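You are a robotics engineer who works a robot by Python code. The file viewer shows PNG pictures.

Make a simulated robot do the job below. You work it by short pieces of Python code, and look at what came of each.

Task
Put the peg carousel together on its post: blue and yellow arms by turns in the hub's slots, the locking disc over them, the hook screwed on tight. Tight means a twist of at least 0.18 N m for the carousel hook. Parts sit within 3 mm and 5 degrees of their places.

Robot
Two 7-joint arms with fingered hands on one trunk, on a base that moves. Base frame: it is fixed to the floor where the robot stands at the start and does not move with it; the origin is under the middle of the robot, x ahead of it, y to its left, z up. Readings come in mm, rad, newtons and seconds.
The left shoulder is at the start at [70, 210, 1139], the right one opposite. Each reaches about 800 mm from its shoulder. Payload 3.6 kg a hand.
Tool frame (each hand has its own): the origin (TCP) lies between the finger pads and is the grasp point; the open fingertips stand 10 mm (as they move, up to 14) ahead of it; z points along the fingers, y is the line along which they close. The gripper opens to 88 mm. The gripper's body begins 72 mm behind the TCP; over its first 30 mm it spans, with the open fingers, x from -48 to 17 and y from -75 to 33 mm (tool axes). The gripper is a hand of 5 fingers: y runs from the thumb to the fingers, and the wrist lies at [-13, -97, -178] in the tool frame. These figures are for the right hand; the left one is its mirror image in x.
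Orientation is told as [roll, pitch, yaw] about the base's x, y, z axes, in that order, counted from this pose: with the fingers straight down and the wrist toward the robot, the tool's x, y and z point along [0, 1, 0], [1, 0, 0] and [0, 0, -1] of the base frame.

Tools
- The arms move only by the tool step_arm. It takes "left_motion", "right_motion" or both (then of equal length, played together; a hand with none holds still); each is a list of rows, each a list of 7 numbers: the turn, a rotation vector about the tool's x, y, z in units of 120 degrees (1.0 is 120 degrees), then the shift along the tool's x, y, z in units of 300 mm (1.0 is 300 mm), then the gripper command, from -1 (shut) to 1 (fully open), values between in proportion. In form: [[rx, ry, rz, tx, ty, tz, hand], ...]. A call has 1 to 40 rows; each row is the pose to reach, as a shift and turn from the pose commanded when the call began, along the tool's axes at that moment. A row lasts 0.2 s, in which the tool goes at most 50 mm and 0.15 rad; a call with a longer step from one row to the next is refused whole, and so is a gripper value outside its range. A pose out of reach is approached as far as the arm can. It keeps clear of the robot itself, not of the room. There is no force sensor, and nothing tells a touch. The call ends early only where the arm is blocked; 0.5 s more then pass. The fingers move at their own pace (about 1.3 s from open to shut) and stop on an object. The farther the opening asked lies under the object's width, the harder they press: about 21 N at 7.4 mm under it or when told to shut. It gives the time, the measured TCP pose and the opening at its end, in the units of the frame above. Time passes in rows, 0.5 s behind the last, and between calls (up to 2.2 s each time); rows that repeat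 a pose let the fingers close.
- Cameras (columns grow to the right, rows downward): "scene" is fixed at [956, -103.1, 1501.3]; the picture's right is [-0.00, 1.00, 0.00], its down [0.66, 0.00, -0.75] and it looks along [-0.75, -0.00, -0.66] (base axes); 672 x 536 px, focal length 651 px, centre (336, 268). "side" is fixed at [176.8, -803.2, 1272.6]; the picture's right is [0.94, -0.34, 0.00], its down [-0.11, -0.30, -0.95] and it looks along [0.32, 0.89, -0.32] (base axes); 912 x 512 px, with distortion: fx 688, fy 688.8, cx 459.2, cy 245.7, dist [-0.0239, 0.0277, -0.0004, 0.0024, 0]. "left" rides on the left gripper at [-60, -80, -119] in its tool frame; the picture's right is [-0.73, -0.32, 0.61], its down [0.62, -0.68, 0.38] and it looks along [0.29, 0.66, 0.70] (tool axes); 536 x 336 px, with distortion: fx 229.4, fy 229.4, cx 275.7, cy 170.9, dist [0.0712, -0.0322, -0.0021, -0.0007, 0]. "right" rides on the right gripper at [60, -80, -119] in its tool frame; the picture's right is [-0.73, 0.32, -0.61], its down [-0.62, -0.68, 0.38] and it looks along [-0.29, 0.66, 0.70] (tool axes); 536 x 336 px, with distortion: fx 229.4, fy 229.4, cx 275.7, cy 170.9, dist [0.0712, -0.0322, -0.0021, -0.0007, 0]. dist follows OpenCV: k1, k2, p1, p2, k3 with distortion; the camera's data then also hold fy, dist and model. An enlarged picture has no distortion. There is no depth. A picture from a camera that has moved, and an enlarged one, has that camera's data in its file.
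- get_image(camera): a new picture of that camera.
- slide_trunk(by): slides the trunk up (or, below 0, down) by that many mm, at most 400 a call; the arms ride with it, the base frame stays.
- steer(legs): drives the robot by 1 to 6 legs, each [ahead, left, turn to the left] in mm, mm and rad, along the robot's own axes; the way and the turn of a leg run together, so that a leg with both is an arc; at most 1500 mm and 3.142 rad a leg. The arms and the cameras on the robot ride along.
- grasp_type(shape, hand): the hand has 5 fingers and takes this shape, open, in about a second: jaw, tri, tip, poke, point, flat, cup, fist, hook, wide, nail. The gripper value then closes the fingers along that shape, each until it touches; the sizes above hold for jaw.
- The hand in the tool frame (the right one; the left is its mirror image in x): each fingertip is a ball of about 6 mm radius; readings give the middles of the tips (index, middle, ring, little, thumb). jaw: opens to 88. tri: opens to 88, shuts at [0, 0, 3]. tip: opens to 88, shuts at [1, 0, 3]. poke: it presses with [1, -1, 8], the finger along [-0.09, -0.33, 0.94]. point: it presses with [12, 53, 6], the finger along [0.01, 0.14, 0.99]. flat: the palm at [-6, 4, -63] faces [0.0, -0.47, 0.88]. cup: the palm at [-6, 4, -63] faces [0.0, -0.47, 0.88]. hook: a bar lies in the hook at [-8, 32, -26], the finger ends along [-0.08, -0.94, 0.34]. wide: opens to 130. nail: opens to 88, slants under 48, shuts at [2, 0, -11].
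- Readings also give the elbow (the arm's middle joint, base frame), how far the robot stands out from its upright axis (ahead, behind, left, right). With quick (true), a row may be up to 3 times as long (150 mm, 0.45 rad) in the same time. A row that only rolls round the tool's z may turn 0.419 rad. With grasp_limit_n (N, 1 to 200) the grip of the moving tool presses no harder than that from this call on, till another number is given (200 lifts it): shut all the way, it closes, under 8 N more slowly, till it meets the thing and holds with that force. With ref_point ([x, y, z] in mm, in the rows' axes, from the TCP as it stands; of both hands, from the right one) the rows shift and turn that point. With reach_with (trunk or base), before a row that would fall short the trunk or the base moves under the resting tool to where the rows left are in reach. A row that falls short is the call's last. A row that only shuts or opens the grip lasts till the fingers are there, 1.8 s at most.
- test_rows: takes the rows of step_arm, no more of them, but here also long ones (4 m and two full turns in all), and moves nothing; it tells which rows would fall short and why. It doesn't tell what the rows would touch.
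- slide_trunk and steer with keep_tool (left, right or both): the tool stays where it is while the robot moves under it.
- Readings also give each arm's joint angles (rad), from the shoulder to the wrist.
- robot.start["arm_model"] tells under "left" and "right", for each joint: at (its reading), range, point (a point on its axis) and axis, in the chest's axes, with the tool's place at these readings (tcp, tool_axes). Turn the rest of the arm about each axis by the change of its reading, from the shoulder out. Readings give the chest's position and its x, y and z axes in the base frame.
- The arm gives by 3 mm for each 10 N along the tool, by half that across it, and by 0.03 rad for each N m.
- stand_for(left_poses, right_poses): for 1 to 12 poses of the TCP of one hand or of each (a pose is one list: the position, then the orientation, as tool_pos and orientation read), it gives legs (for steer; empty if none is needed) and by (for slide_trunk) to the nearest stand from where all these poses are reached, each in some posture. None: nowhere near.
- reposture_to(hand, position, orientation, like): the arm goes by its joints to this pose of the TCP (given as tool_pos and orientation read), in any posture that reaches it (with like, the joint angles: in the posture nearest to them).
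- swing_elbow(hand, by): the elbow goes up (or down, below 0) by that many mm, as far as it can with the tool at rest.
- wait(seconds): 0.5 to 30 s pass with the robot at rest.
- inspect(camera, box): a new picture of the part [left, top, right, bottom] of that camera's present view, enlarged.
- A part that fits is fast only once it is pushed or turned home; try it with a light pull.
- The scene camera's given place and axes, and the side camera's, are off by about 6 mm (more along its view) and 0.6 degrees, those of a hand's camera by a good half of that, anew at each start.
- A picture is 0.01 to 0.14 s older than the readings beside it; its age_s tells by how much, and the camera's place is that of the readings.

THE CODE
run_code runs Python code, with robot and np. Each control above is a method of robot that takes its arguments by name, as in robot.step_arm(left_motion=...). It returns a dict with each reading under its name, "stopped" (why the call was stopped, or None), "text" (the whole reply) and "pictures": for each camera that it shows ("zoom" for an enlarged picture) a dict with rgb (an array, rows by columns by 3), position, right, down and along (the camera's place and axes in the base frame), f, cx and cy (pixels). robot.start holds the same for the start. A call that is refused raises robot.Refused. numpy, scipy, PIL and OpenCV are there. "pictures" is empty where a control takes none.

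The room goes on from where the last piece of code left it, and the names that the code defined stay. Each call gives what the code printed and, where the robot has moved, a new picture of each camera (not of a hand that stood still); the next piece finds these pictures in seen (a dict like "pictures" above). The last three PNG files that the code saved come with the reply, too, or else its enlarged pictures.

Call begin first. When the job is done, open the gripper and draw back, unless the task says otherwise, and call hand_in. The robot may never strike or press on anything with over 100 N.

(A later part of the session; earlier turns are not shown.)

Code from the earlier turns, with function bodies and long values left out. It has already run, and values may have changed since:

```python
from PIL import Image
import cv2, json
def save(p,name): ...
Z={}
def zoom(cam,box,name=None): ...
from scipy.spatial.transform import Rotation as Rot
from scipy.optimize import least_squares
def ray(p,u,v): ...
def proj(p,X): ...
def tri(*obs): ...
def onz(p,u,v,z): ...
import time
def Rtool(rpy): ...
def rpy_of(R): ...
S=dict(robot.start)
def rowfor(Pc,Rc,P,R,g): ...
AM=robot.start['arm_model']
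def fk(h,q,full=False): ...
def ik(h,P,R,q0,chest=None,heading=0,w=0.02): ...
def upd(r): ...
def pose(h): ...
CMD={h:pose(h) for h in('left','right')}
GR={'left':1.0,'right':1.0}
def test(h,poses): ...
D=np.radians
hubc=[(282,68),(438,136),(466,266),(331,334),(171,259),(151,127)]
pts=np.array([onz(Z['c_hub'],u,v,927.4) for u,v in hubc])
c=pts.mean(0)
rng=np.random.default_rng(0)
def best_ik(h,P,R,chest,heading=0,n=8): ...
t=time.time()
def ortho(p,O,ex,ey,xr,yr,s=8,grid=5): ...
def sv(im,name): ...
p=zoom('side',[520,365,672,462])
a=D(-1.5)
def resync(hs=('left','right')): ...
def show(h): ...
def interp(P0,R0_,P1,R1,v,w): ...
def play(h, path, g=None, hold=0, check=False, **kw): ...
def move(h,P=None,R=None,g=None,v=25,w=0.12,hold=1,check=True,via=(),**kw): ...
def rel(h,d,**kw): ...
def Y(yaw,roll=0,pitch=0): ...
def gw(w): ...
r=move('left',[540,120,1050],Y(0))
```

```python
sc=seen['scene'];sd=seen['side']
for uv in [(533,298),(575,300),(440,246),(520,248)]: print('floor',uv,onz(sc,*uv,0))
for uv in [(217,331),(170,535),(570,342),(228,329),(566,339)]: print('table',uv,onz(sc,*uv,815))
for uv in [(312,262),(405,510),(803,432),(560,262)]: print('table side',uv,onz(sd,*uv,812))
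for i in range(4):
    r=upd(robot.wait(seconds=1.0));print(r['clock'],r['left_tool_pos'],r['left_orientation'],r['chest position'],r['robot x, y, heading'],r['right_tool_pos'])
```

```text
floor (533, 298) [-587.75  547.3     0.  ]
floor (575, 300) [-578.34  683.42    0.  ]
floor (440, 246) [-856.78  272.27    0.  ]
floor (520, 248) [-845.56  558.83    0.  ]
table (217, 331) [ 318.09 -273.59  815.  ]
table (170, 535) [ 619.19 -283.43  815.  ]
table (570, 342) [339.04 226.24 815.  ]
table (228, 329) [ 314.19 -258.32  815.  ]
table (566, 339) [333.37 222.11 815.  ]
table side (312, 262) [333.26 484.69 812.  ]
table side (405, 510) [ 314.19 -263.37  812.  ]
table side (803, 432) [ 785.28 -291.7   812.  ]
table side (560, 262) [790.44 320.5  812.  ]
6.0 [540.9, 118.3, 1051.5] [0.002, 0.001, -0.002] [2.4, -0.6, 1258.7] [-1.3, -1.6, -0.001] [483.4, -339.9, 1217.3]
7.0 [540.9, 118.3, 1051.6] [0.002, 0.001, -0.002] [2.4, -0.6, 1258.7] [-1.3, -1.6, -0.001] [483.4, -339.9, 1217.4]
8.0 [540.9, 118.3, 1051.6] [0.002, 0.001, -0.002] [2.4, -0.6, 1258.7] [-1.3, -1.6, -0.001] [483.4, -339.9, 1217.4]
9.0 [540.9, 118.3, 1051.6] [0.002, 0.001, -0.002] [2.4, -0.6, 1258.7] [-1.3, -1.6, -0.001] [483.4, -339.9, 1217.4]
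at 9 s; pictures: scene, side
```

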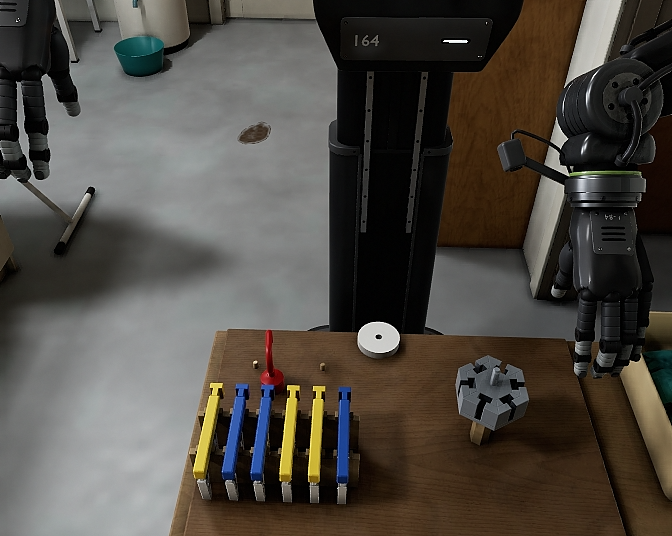

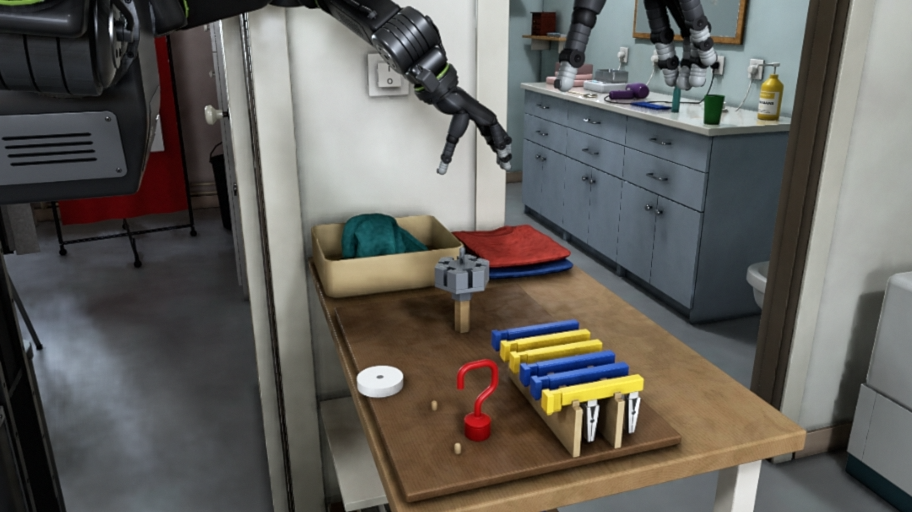

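```python
BASE={c:{k:v for k,v in seen[c].items()} for c in ('scene','side')}
CAMT={'left':(np.array([-60,-80,-119.]),np.array([[-0.73,-0.32,0.61],[0.62,-0.68,0.38],[0.29,0.66,0.70]])),
      'right':(np.array([60,-80,-119.]),np.array([[-0.73,0.32,-0.61],[-0.62,-0.68,0.38],[-0.29,0.66,0.70]]))}
for h in ('left','right'):
    p=robot.start['pictures'][h];P=np.array(robot.start[h+'_tool_pos']);R=Rtool(robot.start[h+'_orientation'])
    CAMT[h]=(R.T@(p['position']-P),np.array([p['right'],p['down'],p['along']])@R);print(CAMT[h])
def camnow(cam):
    if cam in BASE: return BASE[cam]
    P,R=pose(cam);t,M=CAMT[cam];p=dict(robot.start['pictures'][cam]);A=M@R.T
    p.update(position=P+R@t,right=A[0],down=A[1],along=A[2]);return p
def look(cam,X,size,name=None):
    p=camnow(cam);H,W=p['rgb'].shape[:2]
    X=np.array(X,float);uv=proj(p,X)[0];dep=(X-p['position'])@p['along']
    hh=max(size*p['f']/dep,H/6.0);hh=min(hh,H);ww=hh*W/H
    l=np.clip(uv[0]-ww/2,0,W-ww);t=np.clip(uv[1]-hh/2,0,H-hh)
    r=robot.inspect(camera=cam,box=[int(l),int(t),int(l+ww),int(t+hh)]);z=dict(r['pictures']['zoom']);z['cam']=cam
    if cam in('left','right'): z['tool']=pose(cam)
    if name: save(z,name+'.png')
    return z
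HUB0=np.array([500,72,927.])
VIEWS=[]
def hubview(h,P,R,name=None):
    r=move(h,P,R)
    if r is None: return
    upd(robot.wait(seconds=0.6));show(h)
    VIEWS.append(look(h,HUB0,130,name))
VIEWS.append(look('left',HUB0,130))
hubview('left',[500,125,1000],Y(0),'v1')
hubview('left',[550,100,1000],Y(-60),'v2')
hubview('left',[540,60,1010],Y(-90),'v3')
```

```text
(array([ -61.56,  -79.5 , -118.22]), array([[-0.73, -0.32,  0.61],
       [ 0.62, -0.68,  0.38],
       [ 0.29,  0.66,  0.7 ]]))
(array([  59.16,  -79.66, -120.58]), array([[-0.73,  0.32, -0.61],
       [-0.62, -0.68,  0.38],
       [-0.29,  0.65,  0.7 ]]))
left pos [ 498.6  122.9 1002. ] rpy [ 0.11  0.06 -0.11] w 87.7 q [ 1.79  0.7  -2.1   2.1   0.81 -1.12  1.67] elb [318.9, 389.1, 1300.1] | cmd [ 500.  125. 1000.] [0. 0. 0.]
left pos [549.7  98.3 999.8] rpy [ -0.06  -0.11 -59.7 ] w 87.7 q [ 1.71  0.7  -2.05  1.66  1.8  -0.54 -0.23] elb [322.4, 389.6, 1289.3] | cmd [ 550.  100. 1000.] [  0.   0. -60.]
left pos [ 540.4   59.  1009.9] rpy [  0.     0.11 -89.78] w 87.7 q [ 1.54  0.58 -1.78  1.44  2.1  -0.89 -0.95] elb [342.7, 349.8, 1255.1] | cmd [ 540.   60. 1010.] [  0.   0. -90.]
at 16 s; pictures: scene, left, side, v1.png, v2.png, v3.png
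```

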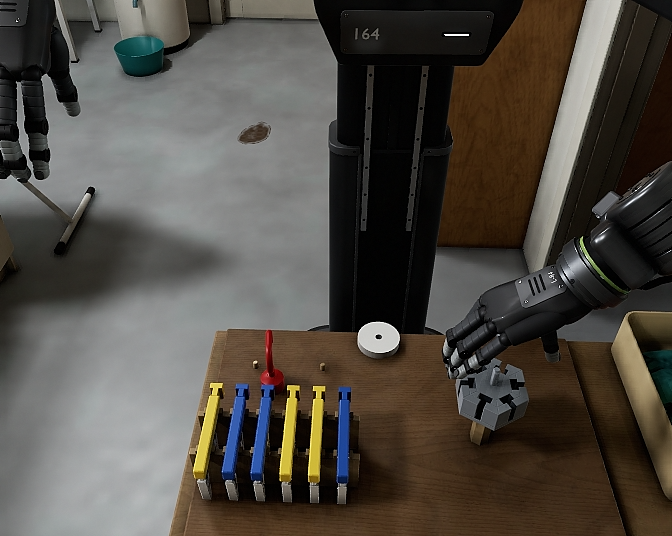

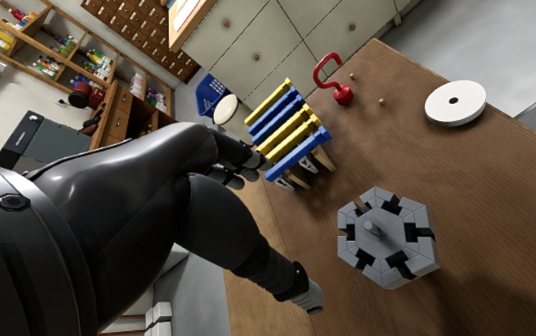

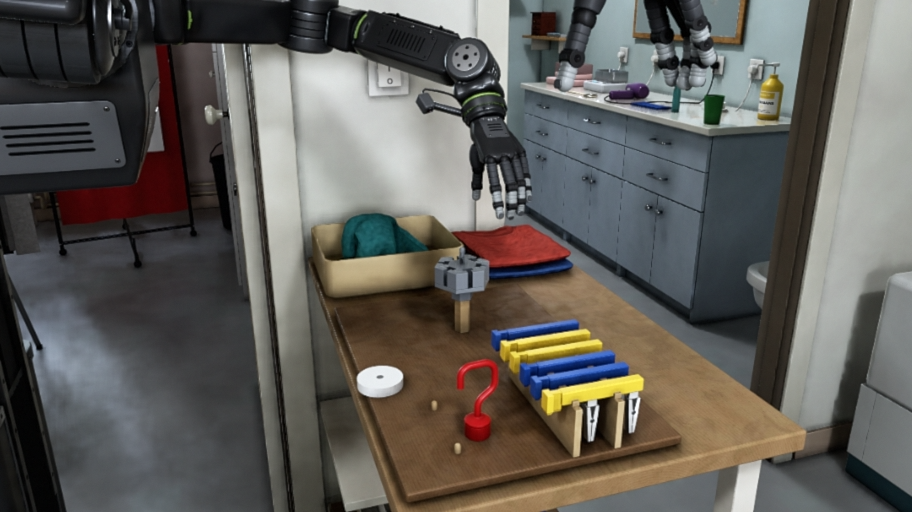

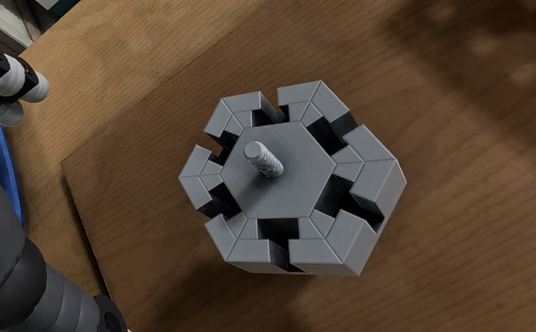

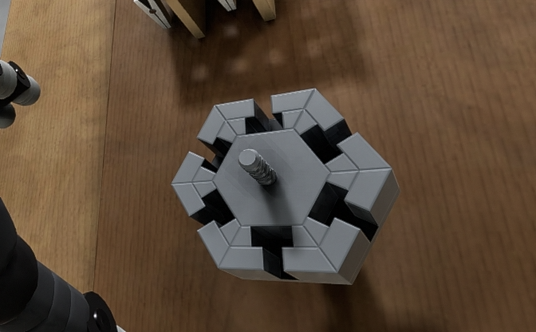

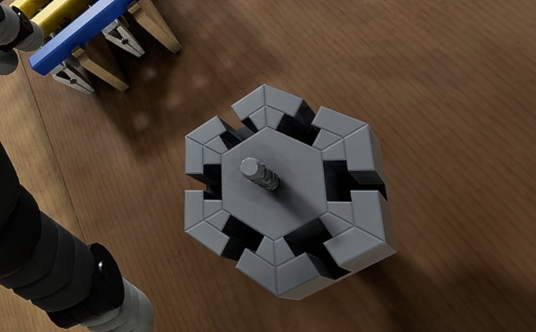

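```python
def camchk(z):
    P,R=z['tool'];A=np.array([z['right'],z['down'],z['along']])@R
    print(R.T@(z['position']-P),Rot.from_matrix(A@CAMT[z['cam']][1].T).as_rotvec()*1000)
hubview('left',[520,150,1020],Y(-30,20,0),'v1')
hubview('left',[470,120,1000],Y(30),'v2')
hubview('left',[440,110,990],Y(60),'v3')
for z in VIEWS: camchk(z)
print(S['chest position'])
```

```text
left pos [ 521.   150.7 1021.2] rpy [ 20.23  -0.29 -29.79] w 87.7 q [ 1.78  0.78 -2.07  2.09  0.73 -1.04  1.01] elb [303.4, 408.8, 1299.4] | cmd [ 520.  150. 1020.] [ 20.   0. -30.]
left pos [ 471.2  119.4 1000.5] rpy [ 0.   -0.34 30.14] w 87.7 q [ 1.89  0.46 -2.22  2.12  1.   -1.39  2.31] elb [349.4, 327.6, 1334.4] | cmd [ 470.  120. 1000.] [ 0.  0. 30.]
left pos [440.1 110.4 989.7] rpy [-0.06 -0.11 60.05] w 87.7 q [ 2.01  0.15 -2.37  2.02  1.45 -1.35  2.81] elb [355.4, 237.3, 1374.2] | cmd [440. 110. 990.] [ 0.  0. 60.]
[ -61.82  -79.39 -118.14] [-0.62  0.42  1.41]
[ -61.72  -80.3  -120.34] [ 0.43 -3.04  1.03]
[ -60.9   -79.29 -119.7 ] [-4.51 -2.09 -1.27]
[ -60.8   -79.17 -119.14] [-3.87  0.33 -2.12]
[ -62.96  -80.1  -120.18] [-1.97 -0.47  3.21]
[ -61.    -80.84 -118.19] [ 0.45  0.49 -0.14]
[ -61.73  -81.64 -119.5 ] [ 1.7  -2.73 -1.17]
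[3.5, -1.0, 1265.0]
at 25 s; pictures: scene, left, side, v1.png, v2.png, v3.png
```

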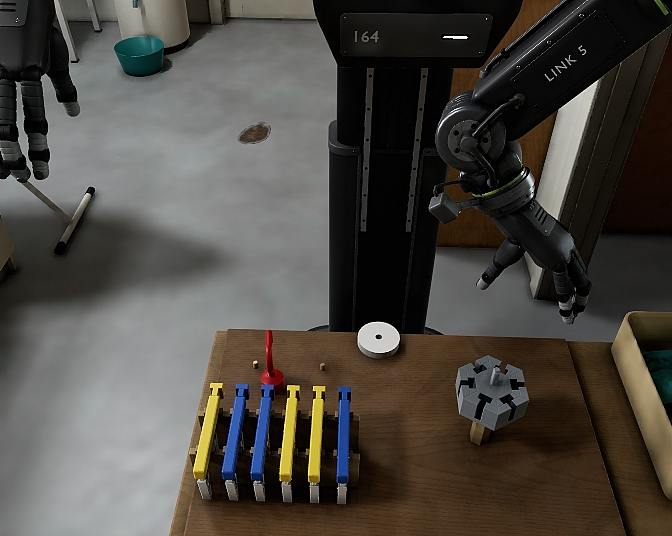

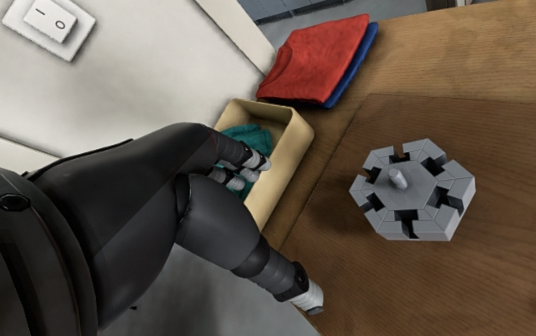

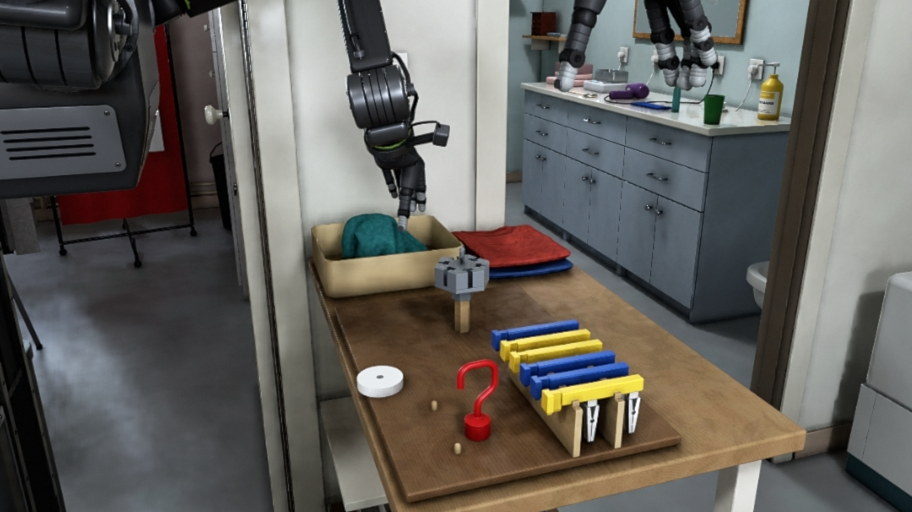

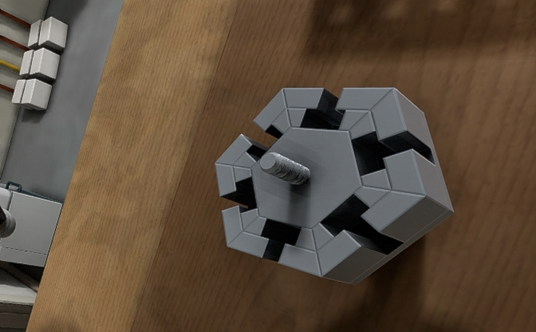

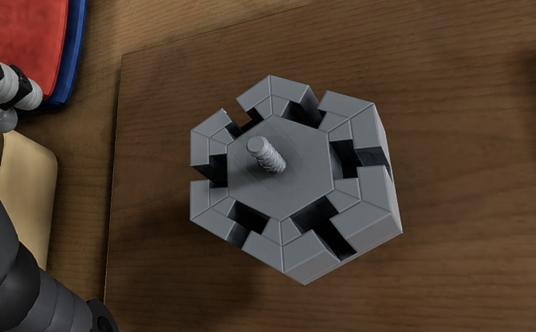

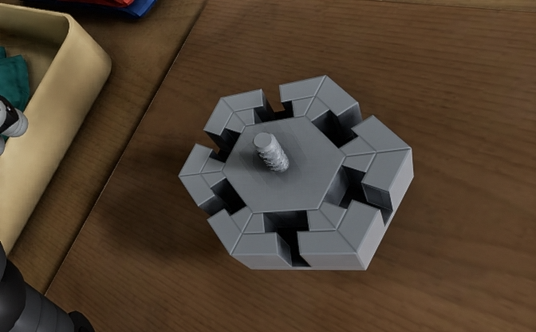

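```python
from scipy.ndimage import map_coordinates, gaussian_filter
from scipy.spatial import ConvexHull
T30=np.tan(np.pi/6)
def rz(a): return Rot.from_euler('z',a).as_matrix()
def solid(pts):
    return np.unique(np.round(ConvexHull(np.array(pts,float)).equations,6),axis=0)
def prism(poly,z0,z1,R=np.eye(3)): return solid([R@np.array([x,y,z]) for x,y in poly for z in (z0,z1)])
def ngon(r,n,a0=0): return [(r*np.cos(a0+2*np.pi*k/n),r*np.sin(a0+2*np.pi*k/n)) for k in range(n)]
def hub_model(d):
    a0,a1,a2,w1,w2,H,H2=d;E=[];So=[]
    for k in range(6):
        R=rz(k*np.pi/3);e=[((a0,-w1,0),(a0,w1,0))]
        for s in(1,-1):
            e+=[((a0,s*w1,0),(a1,s*w1,0)),((a1,s*w1,0),(a1,s*w2,0)),((a1,s*w2,0),(a2,s*w2,0)),((a2,s*w2,0),(a2,s*a2*T30,0)),((a2,s*w2,0),(a2,s*w2,-H))]
            So.append(prism([(a0,s*w1),(a1,s*w1),(a1,s*a1*T30),(a0,s*a0*T30)],-H,0,R))
            So.append(prism([(a1,s*w2),(a2,s*w2),(a2,s*a2*T30),(a1,s*a1*T30)],-H,0,R))
        e+=[((a2,a2*T30,0),(a2,a2*T30,-H2)),((a2,-a2*T30,-H2),(a2,a2*T30,-H2)),((a2,-w2,-H),(a2,w2,-H))]
        E+=[(R@np.array(a),R@np.array(b)) for a,b in e]
    So.append(prism(ngon(a0/np.cos(np.pi/6),6,np.pi/6),-H,0));So.append(prism(ngon(a2/np.cos(np.pi/6),6,np.pi/6),-H2,-H));So.append(prism(ngon(4.6,10),0,27))
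    return np.array(E),So
def visible(pts,eye,So,eps=0.25):
    vis=np.ones(len(pts),bool);d=eye[None]-pts;d/=np.linalg.norm(d,axis=1)[:,None]
    for Q in So:
        n=Q[:,:3];f=pts@n.T+Q[:,3]+eps;g=d@n.T
        with np.errstate(divide='ignore',invalid='ignore'): t=-f/g
        tin=np.where(g<-1e-9,t,-1e9).max(1);tout=np.where(g>1e-9,t,1e9).min(1)
        par=((np.abs(g)<=1e-9)&(f>0)).any(1)
        vis&=~((tout>np.maximum(tin,0))&~par)
    return vis
def samples(E,step=1.0,trim=0.8):
    idx=[];ts=[]
    for i,(a,b) in enumerate(E):
        L=np.linalg.norm(b-a)
        if L<2*trim+0.2: idx.append(i);ts.append(.5);continue
        n=max(2,int((L-2*trim)/(step if L<30 else 2*step))+1)
        for t in np.linspace(trim/L,1-trim/L,n): idx.append(i);ts.append(t)
    return np.array(idx),np.array(ts)
def camRt(p):
    A=np.array([p['right'],p['down'],p['along']],float);U,_,Vt=np.linalg.svd(A);return U@Vt,np.array(p['position'],float)
def pj(p,A,c,X):
    x=(X-c)@A.T;return np.stack([p['f']*x[:,0]/x[:,2]+p['cx'],p['f']*x[:,1]/x[:,2]+p['cy']],1)
def prep(p):
    if 'sm' not in p:
        im=np.asarray(p['rgb']).astype(np.float32);p['sm']=[gaussian_filter(np.sqrt(im[...,k]+8)*16,0.8) for k in range(3)]
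    return p['sm']
def search(p,uv,nrm,rng_,thr=2.5):
    sm=prep(p);H,W=sm[0].shape
    s=np.arange(-rng_-1,rng_+1.01,0.5);tang=np.stack([-nrm[:,1],nrm[:,0]],1);g=0
    for k in range(3):
        v=0
        for o in(-1.5,0,1.5):
            q=uv[:,None]+s[None,:,None]*nrm[:,None]+o*tang[:,None]
            v=v+map_coordinates(sm[k],[q[...,1]-.5,q[...,0]-.5],order=1,mode='nearest')/3
        g=g+(v[:,2:]-v[:,:-2])**2
    g=np.sqrt(g/3);s=s[1:-1]
    pk=np.zeros_like(g,bool);pk[:,1:-1]=(g[:,1:-1]>=g[:,:-2])&(g[:,1:-1]>=g[:,2:])
    sc_=np.where(pk,np.sqrt(g)*np.exp(-0.5*(s/(rng_*0.9))**2)[None],0)
    j=np.clip(sc_.argmax(1),1,len(s)-2);i=np.arange(len(j))
    a,b,c=g[i,j-1],g[i,j],g[i,j+1];den=a-2*b+c
    off=s[j]+0.5*np.where(den<-1e-6,0.5*(a-c)/np.minimum(den,-1e-6),0)
    ok=(b>thr)&(sc_.max(1)>0)&(uv[:,0]>3)&(uv[:,0]<W-3)&(uv[:,1]>3)&(uv[:,1]<H-3)
    return off,ok
def match(p,A,c,Ro,to,E,So,rng_,occ=(),mask=None):
    idx,ts=samples(E);X=E[idx,0]*(1-ts[:,None])+E[idx,1]*ts[:,None]
    v=visible(X,Ro.T@(c-to),So);Xw=X@Ro.T+to
    for (R2,t2,S2) in occ: v&=visible((Xw-t2)@R2,R2.T@(c-t2),S2,eps=-0.3)
    if mask is not None: v&=mask(X)
    idx,ts,X,Xw=idx[v],ts[v],X[v],Xw[v]
    dr=(E[idx,1]-E[idx,0])@Ro.T;dr/=np.linalg.norm(dr,axis=1)[:,None]
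    uv=pj(p,A,c,Xw);t2=pj(p,A,c,Xw+0.1*dr)-uv;t2/=np.linalg.norm(t2,axis=1)[:,None];nrm=np.stack([-t2[:,1],t2[:,0]],1)
    off,ok=search(p,uv,nrm,rng_)
    return dict(idx=idx[ok],ts=ts[ok],X=X[ok],uv=(uv+off[:,None]*nrm)[ok],n=nrm[ok],tot=len(ok))
def draw(p,A,c,objs,name=None,sc=2):
    im=cv2.resize(np.asarray(p['rgb']).astype(np.uint8),None,fx=sc,fy=sc,interpolation=cv2.INTER_CUBIC)
    for k,(Ro,to,E,So) in enumerate(objs):
        idx,ts=samples(E,0.8,0.0);X=E[idx,0]*(1-ts[:,None])+E[idx,1]*ts[:,None];Xw=X@Ro.T+to;v=np.ones(len(X),bool)
        for R2,t2,E2,S2 in objs: v&=visible((Xw-t2)@R2,R2.T@(c-t2),S2)
        for u in pj(p,A,c,Xw[v])*sc-0.5:
            if abs(u).max()<5000: cv2.circle(im,(int(u[0]*16),int(u[1]*16)),16,[(0,255,0),(255,0,255),(0,255,255)][k%3],-1,cv2.LINE_AA,4)
    if name: sv(im,name)
    return im
def fit1(p,A,c,Ro,to,E,So,rngs=(14,10,7,5,3,2.5),occ=(),mask=None,pri=(0.02,2.0)):
    R00,t00=Ro,to
    for rg in rngs:
        m=match(p,A,c,Ro,to,E,So,rg,occ,mask)
        def f(x):
            R=Rot.from_rotvec(x[3:]).as_matrix()@Ro;t=to+x[:3]
            r=((pj(p,A,c,m['X']@R.T+t)-m['uv'])*m['n']).sum(1);s=max(rg/4,0.6)
            return np.r_[np.sign(r)*s*np.sqrt(np.log1p((r/s)**2)),(t-t00)*pri[0],Rot.from_matrix(R@R00.T).as_rotvec()*pri[1]]
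        x=least_squares(f,np.zeros(6),x_scale=[1,1,1,.02,.02,.02]).x
        Ro=Rot.from_rotvec(x[3:]).as_matrix()@Ro;to=to+x[:3]
    r=((pj(p,A,c,m['X']@Ro.T+to)-m['uv'])*m['n']).sum(1)
    return Ro,to,(len(r),m['tot'],round(float(np.median(np.abs(r))),2),round(float((np.abs(r)<1).sum()/max(1,m['tot'])),2))
def init2d(p,A,c,Ro,to,E,So,rad=45,occ=(),mask=None):
    sm=prep(p);gx=[np.gradient(s,axis=1) for s in sm];gy=[np.gradient(s,axis=0) for s in sm]
    idx,ts=samples(E,1.5);X=E[idx,0]*(1-ts[:,None])+E[idx,1]*ts[:,None];v=visible(X,Ro.T@(c-to),So)
    if mask is not None: v&=mask(X)
    Xw=X[v]@Ro.T+to;dr=(E[idx[v],1]-E[idx[v],0])@Ro.T;uv=pj(p,A,c,Xw);t2=pj(p,A,c,Xw+0.001*dr)-uv
    ang=np.arctan2(t2[:,0],-t2[:,1])%np.pi;b=np.round(ang/np.pi*12).astype(int)%12
    H,W=sm[0].shape;sc_=np.zeros((2*rad+1,2*rad+1))
    for k in set(b):
        a=k*np.pi/12;G=np.sqrt(sum((gx[j]*np.cos(a)+gy[j]*np.sin(a))**2 for j in range(3))/3);G=np.pad(gaussian_filter(np.minimum(G,8),1.5),rad)
        for u,w in np.round(uv[b==k]-.5).astype(int):
            if 0<=u<W and 0<=w<H: sc_+=G[w:w+2*rad+1,u:u+2*rad+1]
    j,i=np.unravel_index(sc_.argmax(),sc_.shape);dep=((Xw.mean(0)-c)@A[2])
    return to+(A[0]*(i-rad)+A[1]*(j-rad))*dep/p['f']
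HD=np.array([19.5,27.3,35.7,7.4,3.5,22,27.]);HE,HS=hub_model(HD)
VIEWS=VIEWS[:7]+[look('scene',HUB0+[0,0,-8],90),look('side',HUB0+[0,0,-8],90)]
ims=[]
for z in VIEWS:
    A,c=camRt(z);t0=init2d(z,A,c,rz(D(28)),HUB0,HE,HS)
    Ro,to,q=fit1(z,A,c,rz(D(28)),t0,HE,HS,rngs=(8,6,4,3,2.5));z['hub']=(Ro,to)
    print(z['cam'],to,Rot.from_matrix(Ro).as_euler('xyz',degrees=True),q)
    ims.append(draw(z,A,c,[(Ro,to,HE,HS)]))
sv(ims[4],'o1');sv(ims[7],'o2');sv(ims[8],'o3')
```

```text
left [503.22  73.23 922.43] [-0.08  0.65 28.03] (777, 781, 0.16, 0.94)
left [500.55  72.38 922.93] [ 0.4   1.07 28.05] (789, 790, 0.2, 0.95)
left [504.69  73.33 922.86] [ 1.3   0.03 27.98] (794, 794, 0.26, 0.97)
left [505.73  72.84 922.34] [ 1.11 -0.48 28.03] (799, 800, 0.2, 0.95)
left [502.77  73.29 923.25] [ 0.73  0.56 28.29] (778, 780, 0.24, 0.95)
left [500.99  72.72 921.67] [-0.08  0.82 28.08] (867, 867, 0.21, 0.88)
left [501.79  70.42 922.28] [-0.53  0.84 28.04] (788, 791, 0.21, 0.88)
scene [502.35  70.54 928.14] [-0.46  0.31 28.21] (742, 805, 0.17, 0.87)
side [494.21  66.99 932.38] [ 0.12 -0.25 28.21] (709, 781, 0.3, 0.74)
at 25 s; pictures: o1.png, o2.png, o3.png
```

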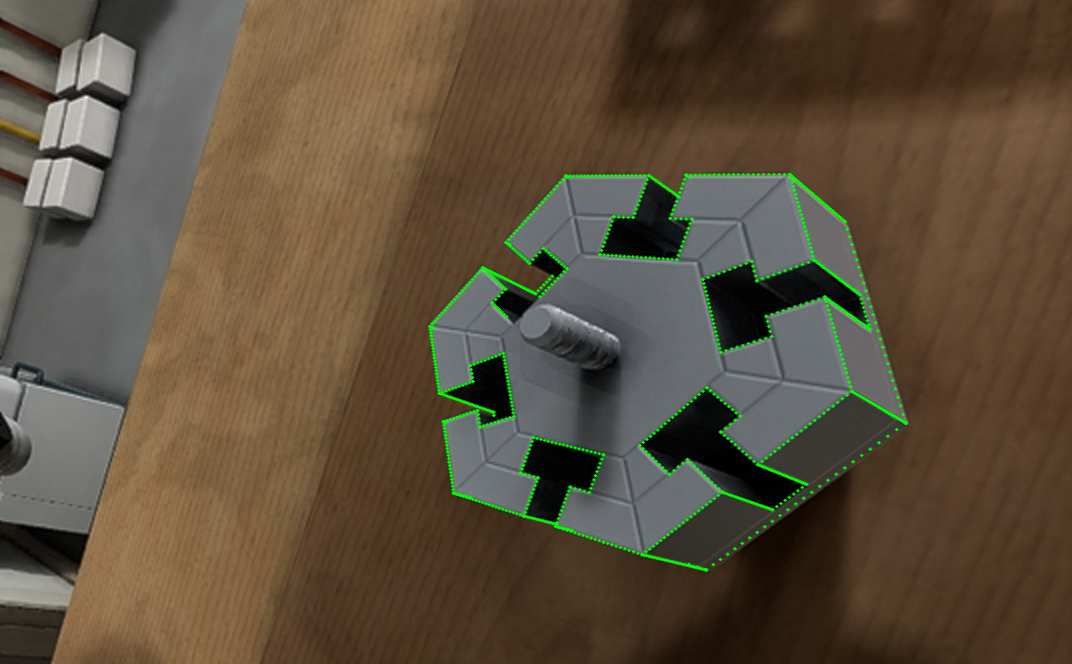

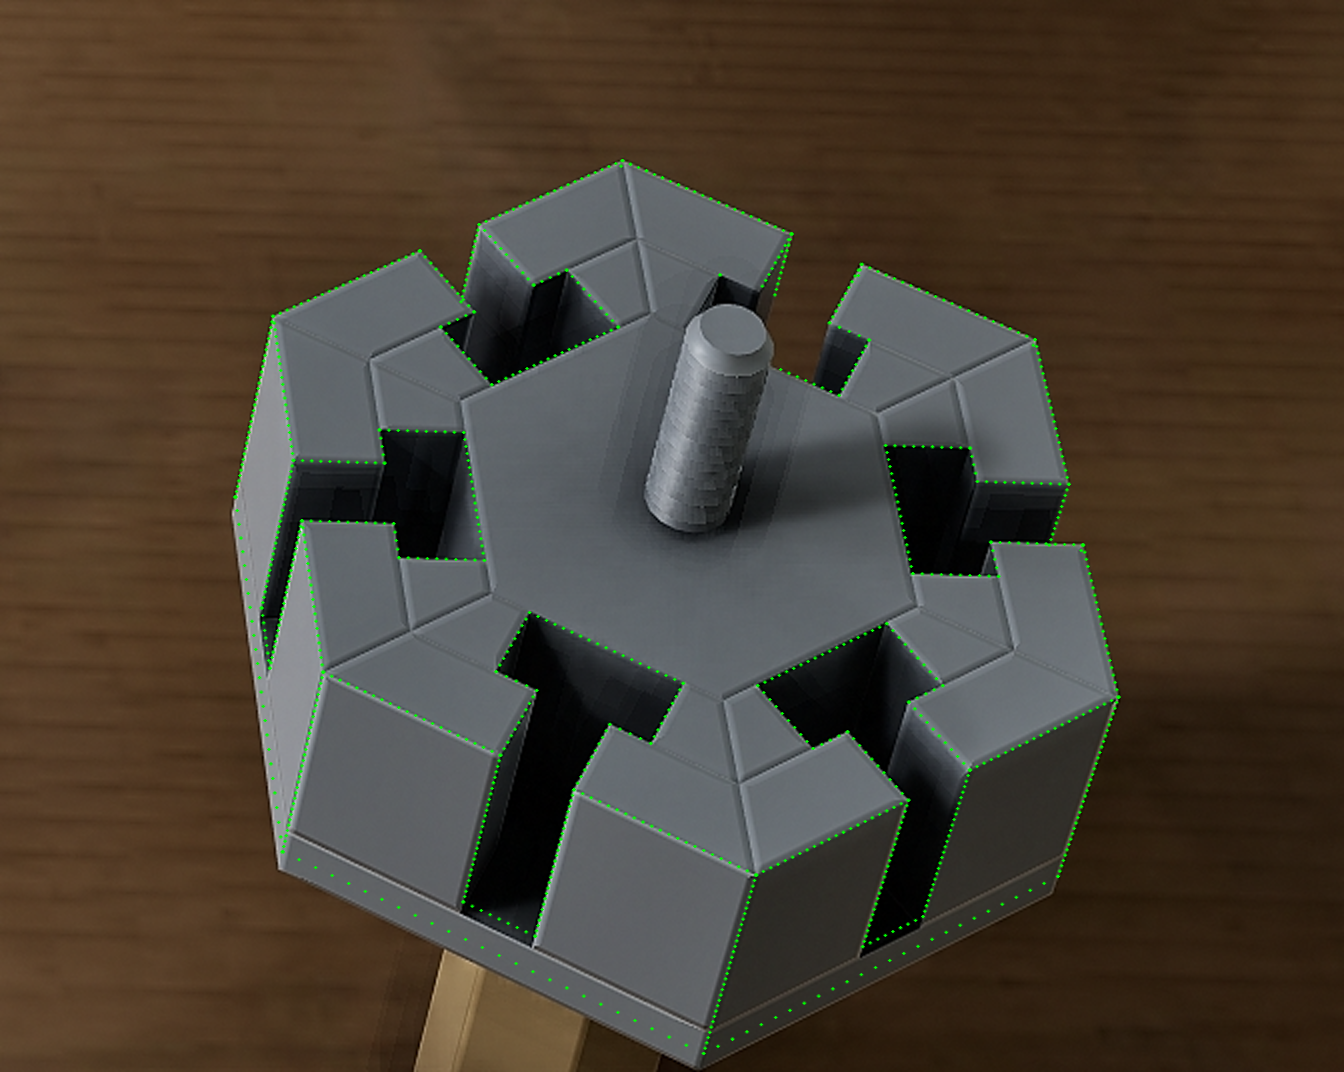

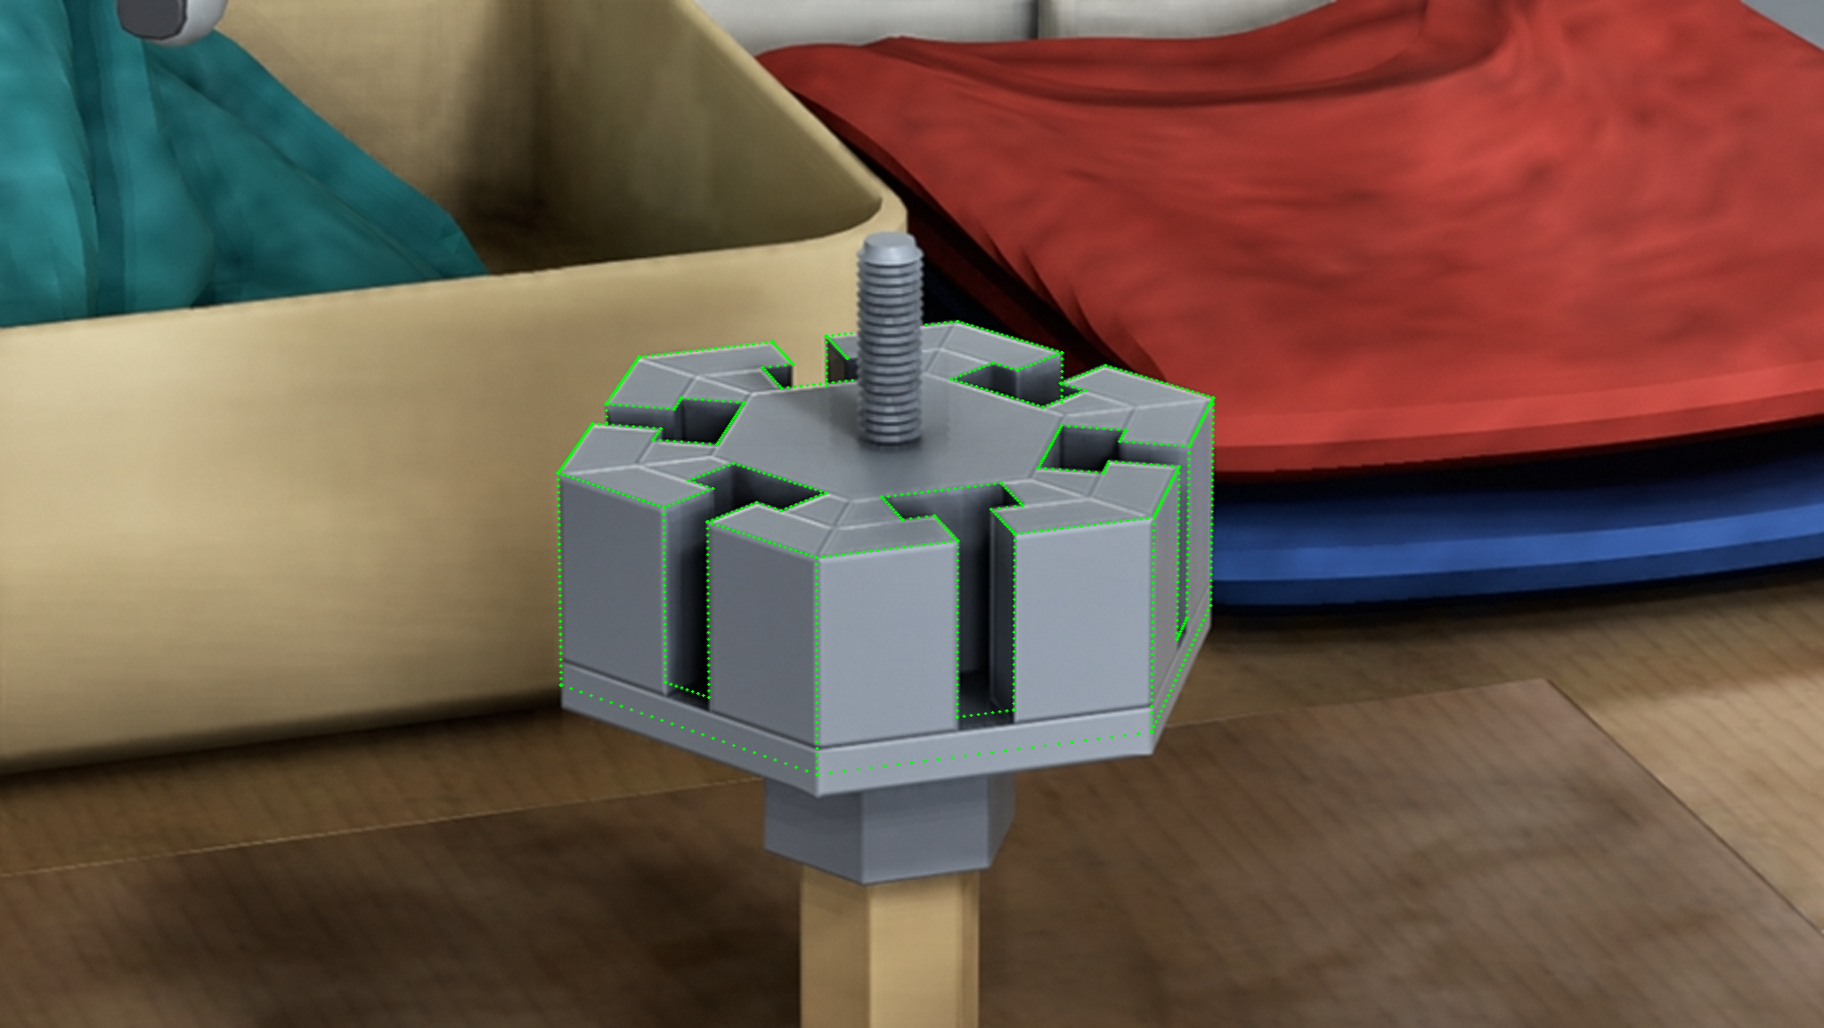

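```python
move('left',[470,200,1120],Y(-20));show('left')
RACK0=np.array([535,-167,892.])
RV=[]
def rackview(h,P,R,name=None,hub=False):
    r=move(h,P,R)
    if r is None: return
    upd(robot.wait(seconds=0.6));show(h)
    z=look(h,RACK0,190,name);z['vid']=S['clock'];RV.append(z)
    if hub:
        z=look(h,HUB0,130);z['vid']=S['clock'];VIEWS.append(z)
rackview('right',[560,-250,1010],Y(0),'v1')
rackview('right',[560,-200,980],Y(50),'v2',hub=True)
rackview('right',[560,-160,970],Y(88),'v3',hub=True)
```

```text
left pos [ 468.2  198.1 1118.1] rpy [  0.06  -0.29 -19.94] w 87.7 q [ 2.25  1.1  -2.23  2.25  1.26 -0.9   0.9 ] elb [203.9, 474.7, 1347.8] | cmd [ 470.  200. 1120.] [  0.   0. -20.]
right pos [ 557.3 -247.6 1014.7] rpy [0.   0.06 0.11] w 87.5 q [-0.97  2.41  0.5   1.89  0.96 -0.58  1.52] elb [281.2, -404.3, 1380.0] | cmd [ 560. -250. 1010.] [-0.  0. -0.]
right pos [ 560.2 -200.1  982.8] rpy [-0.23  0.   49.73] w 87.5 q [-1.15  2.43  0.58  1.64  2.41 -0.28 -0.66] elb [303.2, -398.6, 1343.8] | cmd [ 560. -200.  980.] [ 0.  0. 50.]
NOT MOVED: right hand would fall short: row 2, 3, 4, 5, 6, 7 (row 2: joint 1, 5 at its end (1 is at the shoulder); short by 3.0 mm and 0.052 rad; another posture of the arm reaches the last pose; with reach_with the robot looks for a place from which the rows are in reach)
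right fingertips at the last pose, as now bent (base frame): [[556.0, -111.0, 970.0], [570.0, -110.0, 969.0], [584.0, -111.0, 972.0], [597.0, -113.0, 989.0], [557.0, -210.0, 972.0]]
at 36 s; pictures: scene, right, left, side, v1.png, v2.png
```

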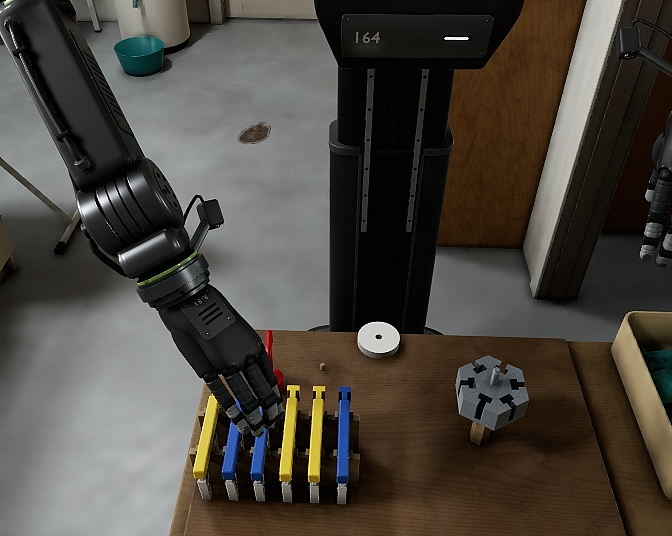

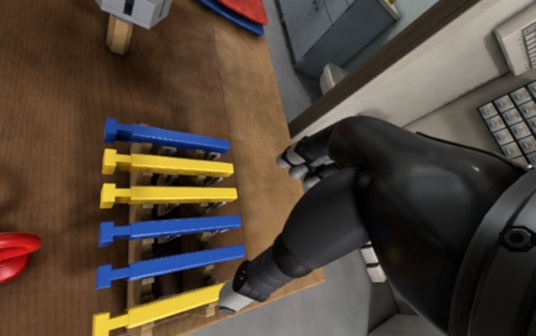

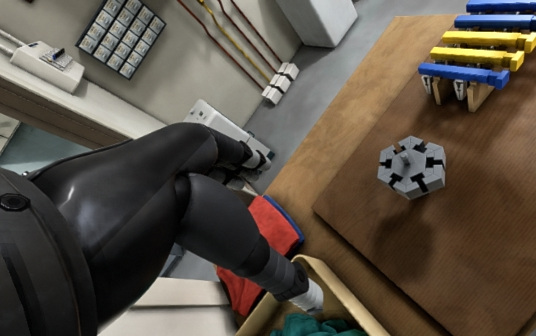

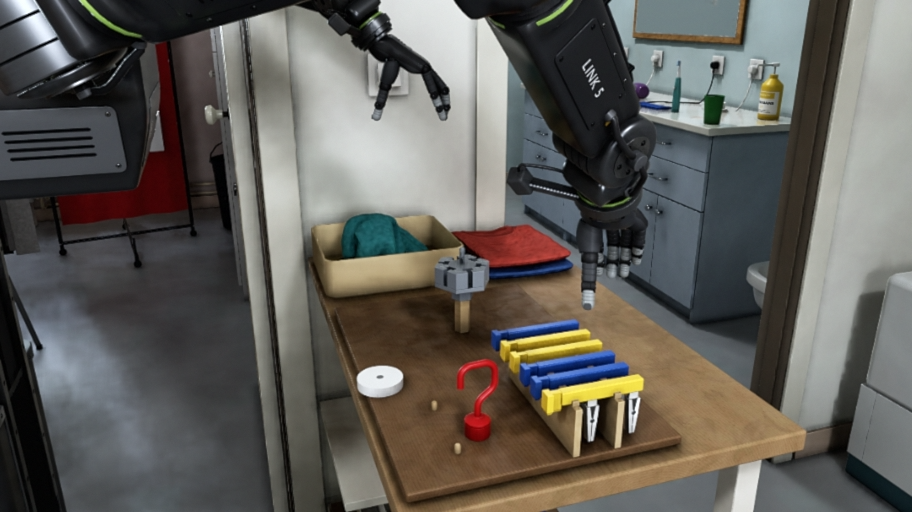

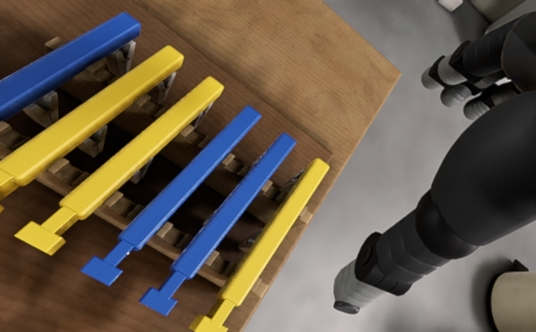

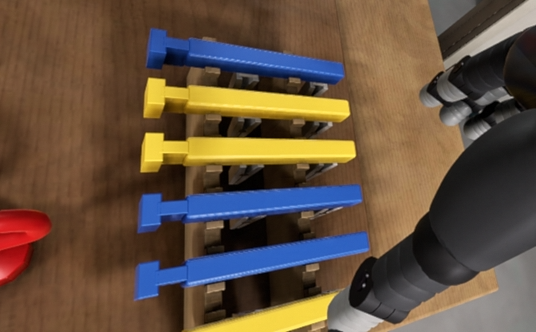

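```python
VIEWS=VIEWS[:9]
move('left',[520,150,1080],Y(-20));show('left');print(S['stands out'])
move('right',[500,-300,1120],Y(30));show('right');print(S['stands out'])
ql=np.array([1.71,0.7,-2.05,1.66,1.8,-0.54,-0.23]);Pl,Rl=fk('left',ql)
import itertools
for sg in itertools.product((1,-1),repeat=4):
    q=ql*np.array([1,1,sg[0],1,sg[1],sg[2],sg[3]]);P,R=fk('right',q)
    if np.linalg.norm(P*[1,-1,1]-Pl)<20: print(sg,P,Pl)
```

```text
left pos [ 518.7  149.6 1080.3] rpy [  0.06  -0.29 -19.94] w 87.7 q [ 2.02  0.87 -2.13  2.06  1.14 -0.84  1.05] elb [272.7, 430.5, 1346.2] | cmd [ 520.  150. 1080.] [  0.   0. -20.]
[627.0, 267.0, 502.0, 476.0]
right pos [ 499.  -298.3 1126.5] rpy [-0.11 -0.23 29.79] w 87.5 q [-0.38  2.29  0.09  1.97  2.28 -0.38 -0.24] elb [172.2, -436.7, 1442.9] | cmd [ 500. -300. 1120.] [ 0.  0. 30.]
[584.0, 267.0, 502.0, 516.0]
(1, 1, 1, 1) [ 542.47 -100.73 -264.92] [ 542.62  102.   -265.12]
(1, 1, 1, -1) [ 535.69  -88.79 -259.71] [ 542.62  102.   -265.12]
at 40 s; pictures: scene, right, left, side
```

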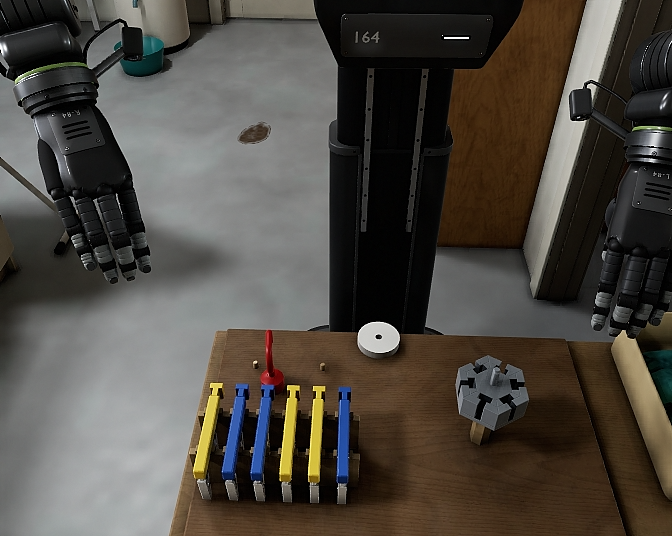

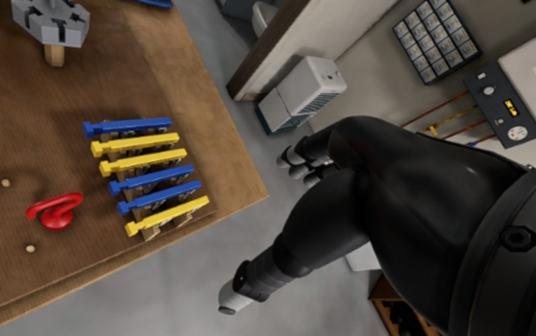

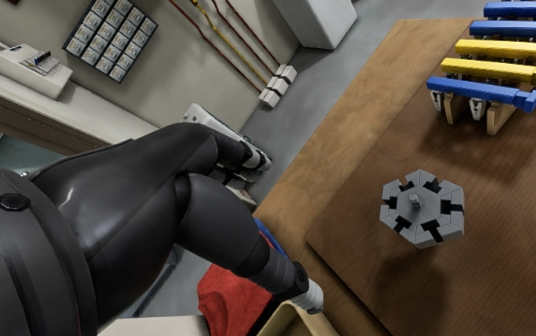

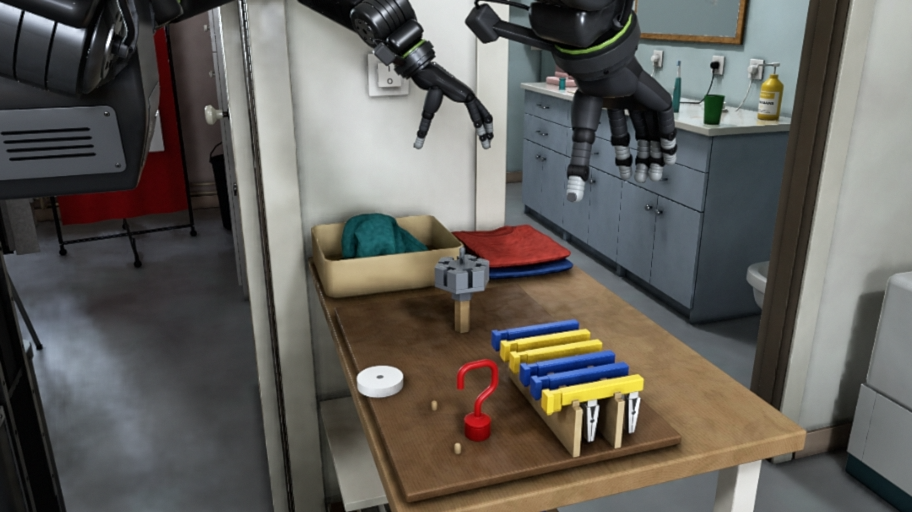

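```python
P=np.array([500,-330,1130.]);R=Y(30)
q,e1,e2=ik('right',P,R,np.array([2.0,1.1,-2.13,2.06,1.14,-0.84,0.9]));print(q,e1,e2)
q0=np.array(S['right_joint angles'])
for t in np.linspace(0,1,9):
    p,_,pts,_=fk('right',q0+(q-q0)*t,True);print(p+S['chest position'],pts[3]+S['chest position'])
try:
    r=upd(robot.reposture_to(hand='right',position=list(P),orientation=[0,0,D(30)],like=[float(x) for x in q]));print(r['stopped']);resync();show('right');show('left');print(S['stands out'],S['chest position'])
except robot.Refused as e: print('refused',e)
```

```text
[ 2.07  1.37 -2.    1.89  1.7  -0.95 -0.02] 0.023516752098880763 0.006494342756139861
[ 498.07 -297.74 1129.03] [ 173.63 -438.63 1443.92]
[ 478.72 -377.36 1154.4 ] [ 112.11 -464.92 1432.82]
[ 453.98 -425.95 1155.44] [  65.92 -486.24 1401.07]
[ 438.7  -442.46 1139.15] [  41.54 -502.12 1358.01]
[ 438.61 -431.57 1118.23] [  40.59 -512.41 1314.65]
[ 450.74 -402.69 1103.68] [  59.73 -517.29 1281.35]
[ 468.22 -368.03 1100.71] [  91.52 -517.2  1265.73]
[ 485.48 -340.25 1109.67] [ 126.2  -512.8  1271.25]
[ 499.99 -329.98 1129.99] [ 153.66 -504.81 1296.82]
None
right pos [ 500.2 -330.4 1129.6] rpy [-0.06 -0.17 29.85] w 87.5 q [ 1.84  1.39 -1.75  1.91  1.65 -0.99 -0.  ] elb [152.3, -504.9, 1286.3] | cmd [ 500.2 -330.4 1129.6] [-0.06 -0.17 29.85]
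left pos [ 518.7  149.2 1079.9] rpy [  0.06  -0.29 -19.94] w 87.7 q [ 1.99  0.87 -2.12  2.06  1.13 -0.84  1.05] elb [273.4, 429.1, 1344.2] | cmd [ 518.7  149.2 1079.9] [  0.06  -0.29 -19.94]
[584.0, 267.0, 502.0, 572.0] [3.8, -1.1, 1269.4]
at 44 s; pictures: scene, right, side
```

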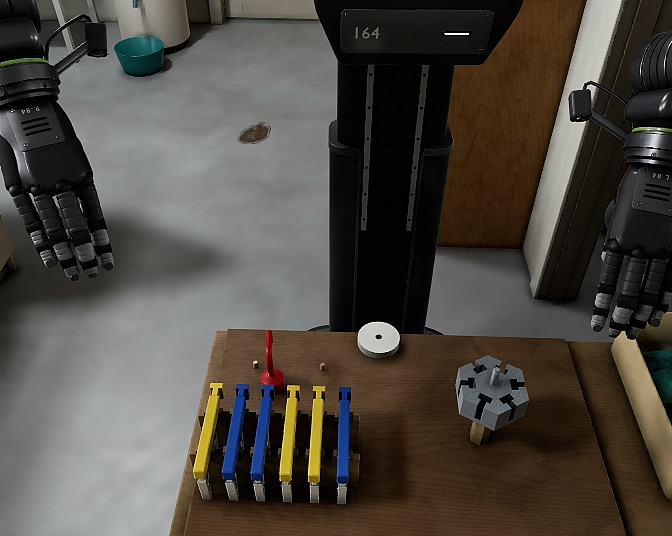

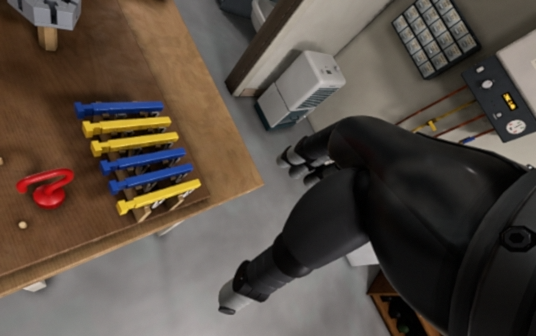

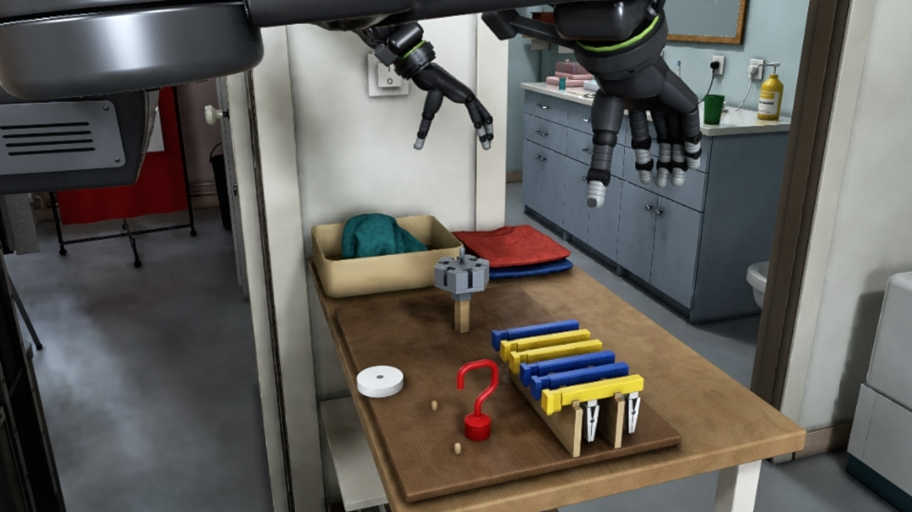

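```python
move('left',[560,230,1100],Y(-10));show('left');print(S['stands out'])
rackview('right',[560,-170,975],Y(88),'v1',hub=False)
rackview('right',[590,-230,990],Y(70,0,0))
hubview('right',[560,-20,1000],Y(60),'v2')
hubview('right',[520,0,1000],Y(10))
hubview('right',[470,-10,1000],Y(-35))
hubview('right',[530,0,1020],Y(30,-15,-15),'v3')
```

```text
left pos [ 560.4  230.5 1101. ] rpy [ -0.34   0.17 -10.08] w 87.7 q [ 2.04  0.97 -2.14  1.88  1.27 -0.84  0.88] elb [250.6, 446.0, 1343.0] | cmd [ 560.  230. 1100.] [  0.   0. -10.]
[627.0, 267.0, 525.0, 573.0]
right pos [ 561.  -170.   975.8] rpy [ 0.17  0.   88.06] w 87.5 q [ 1.4   0.73 -1.68  1.28  2.13 -1.02 -1.23] elb [314.7, -395.3, 1228.7] | cmd [ 560. -170.  975.] [ 0.  0. 88.]
right pos [ 590.9 -230.1  990. ] rpy [ 0.52 -0.11 70.19] w 87.5 q [ 1.45  0.83 -1.71  1.24  2.14 -0.94 -1.05] elb [298.7, -415.8, 1240.4] | cmd [ 590. -230.  990.] [ 0.  0. 70.]
right pos [559.5 -21.  999.1] rpy [-0.17  0.23 60.16] w 87.5 q [ 1.64  0.48 -1.98  1.54  1.66 -0.55 -0.03] elb [357.2, -331.7, 1283.7] | cmd [ 560.  -20. 1000.] [ 0.  0. 60.]
right pos [518.    0.6 998.8] rpy [-0.11  0.4  10.31] w 87.5 q [ 1.68  0.36 -2.    1.85  0.86 -1.08  1.6 ] elb [366.4, -293.3, 1292.7] | cmd [ 520.    0. 1000.] [ 0.  0. 10.]
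right pos [ 468.7   -8.8 1000.3] rpy [ -0.11   0.06 -34.95] w 87.5 q [ 1.89  0.04 -2.19  1.85  1.26 -1.39  2.46] elb [364.9, -197.2, 1351.2] | cmd [ 470.  -10. 1000.] [  0.   0. -35.]
right pos [ 528.3    0.3 1021.2] rpy [-15.07 -14.9   30.37] w 87.5 q [ 1.83  0.3  -2.21  1.98  0.46 -1.05  1.66] elb [363.5, -282.0, 1332.6] | cmd [ 530.    0. 1020.] [-15. -15.  30.]
at 63 s; pictures: scene, right, left, side, v1.png, v2.png, v3.png
```

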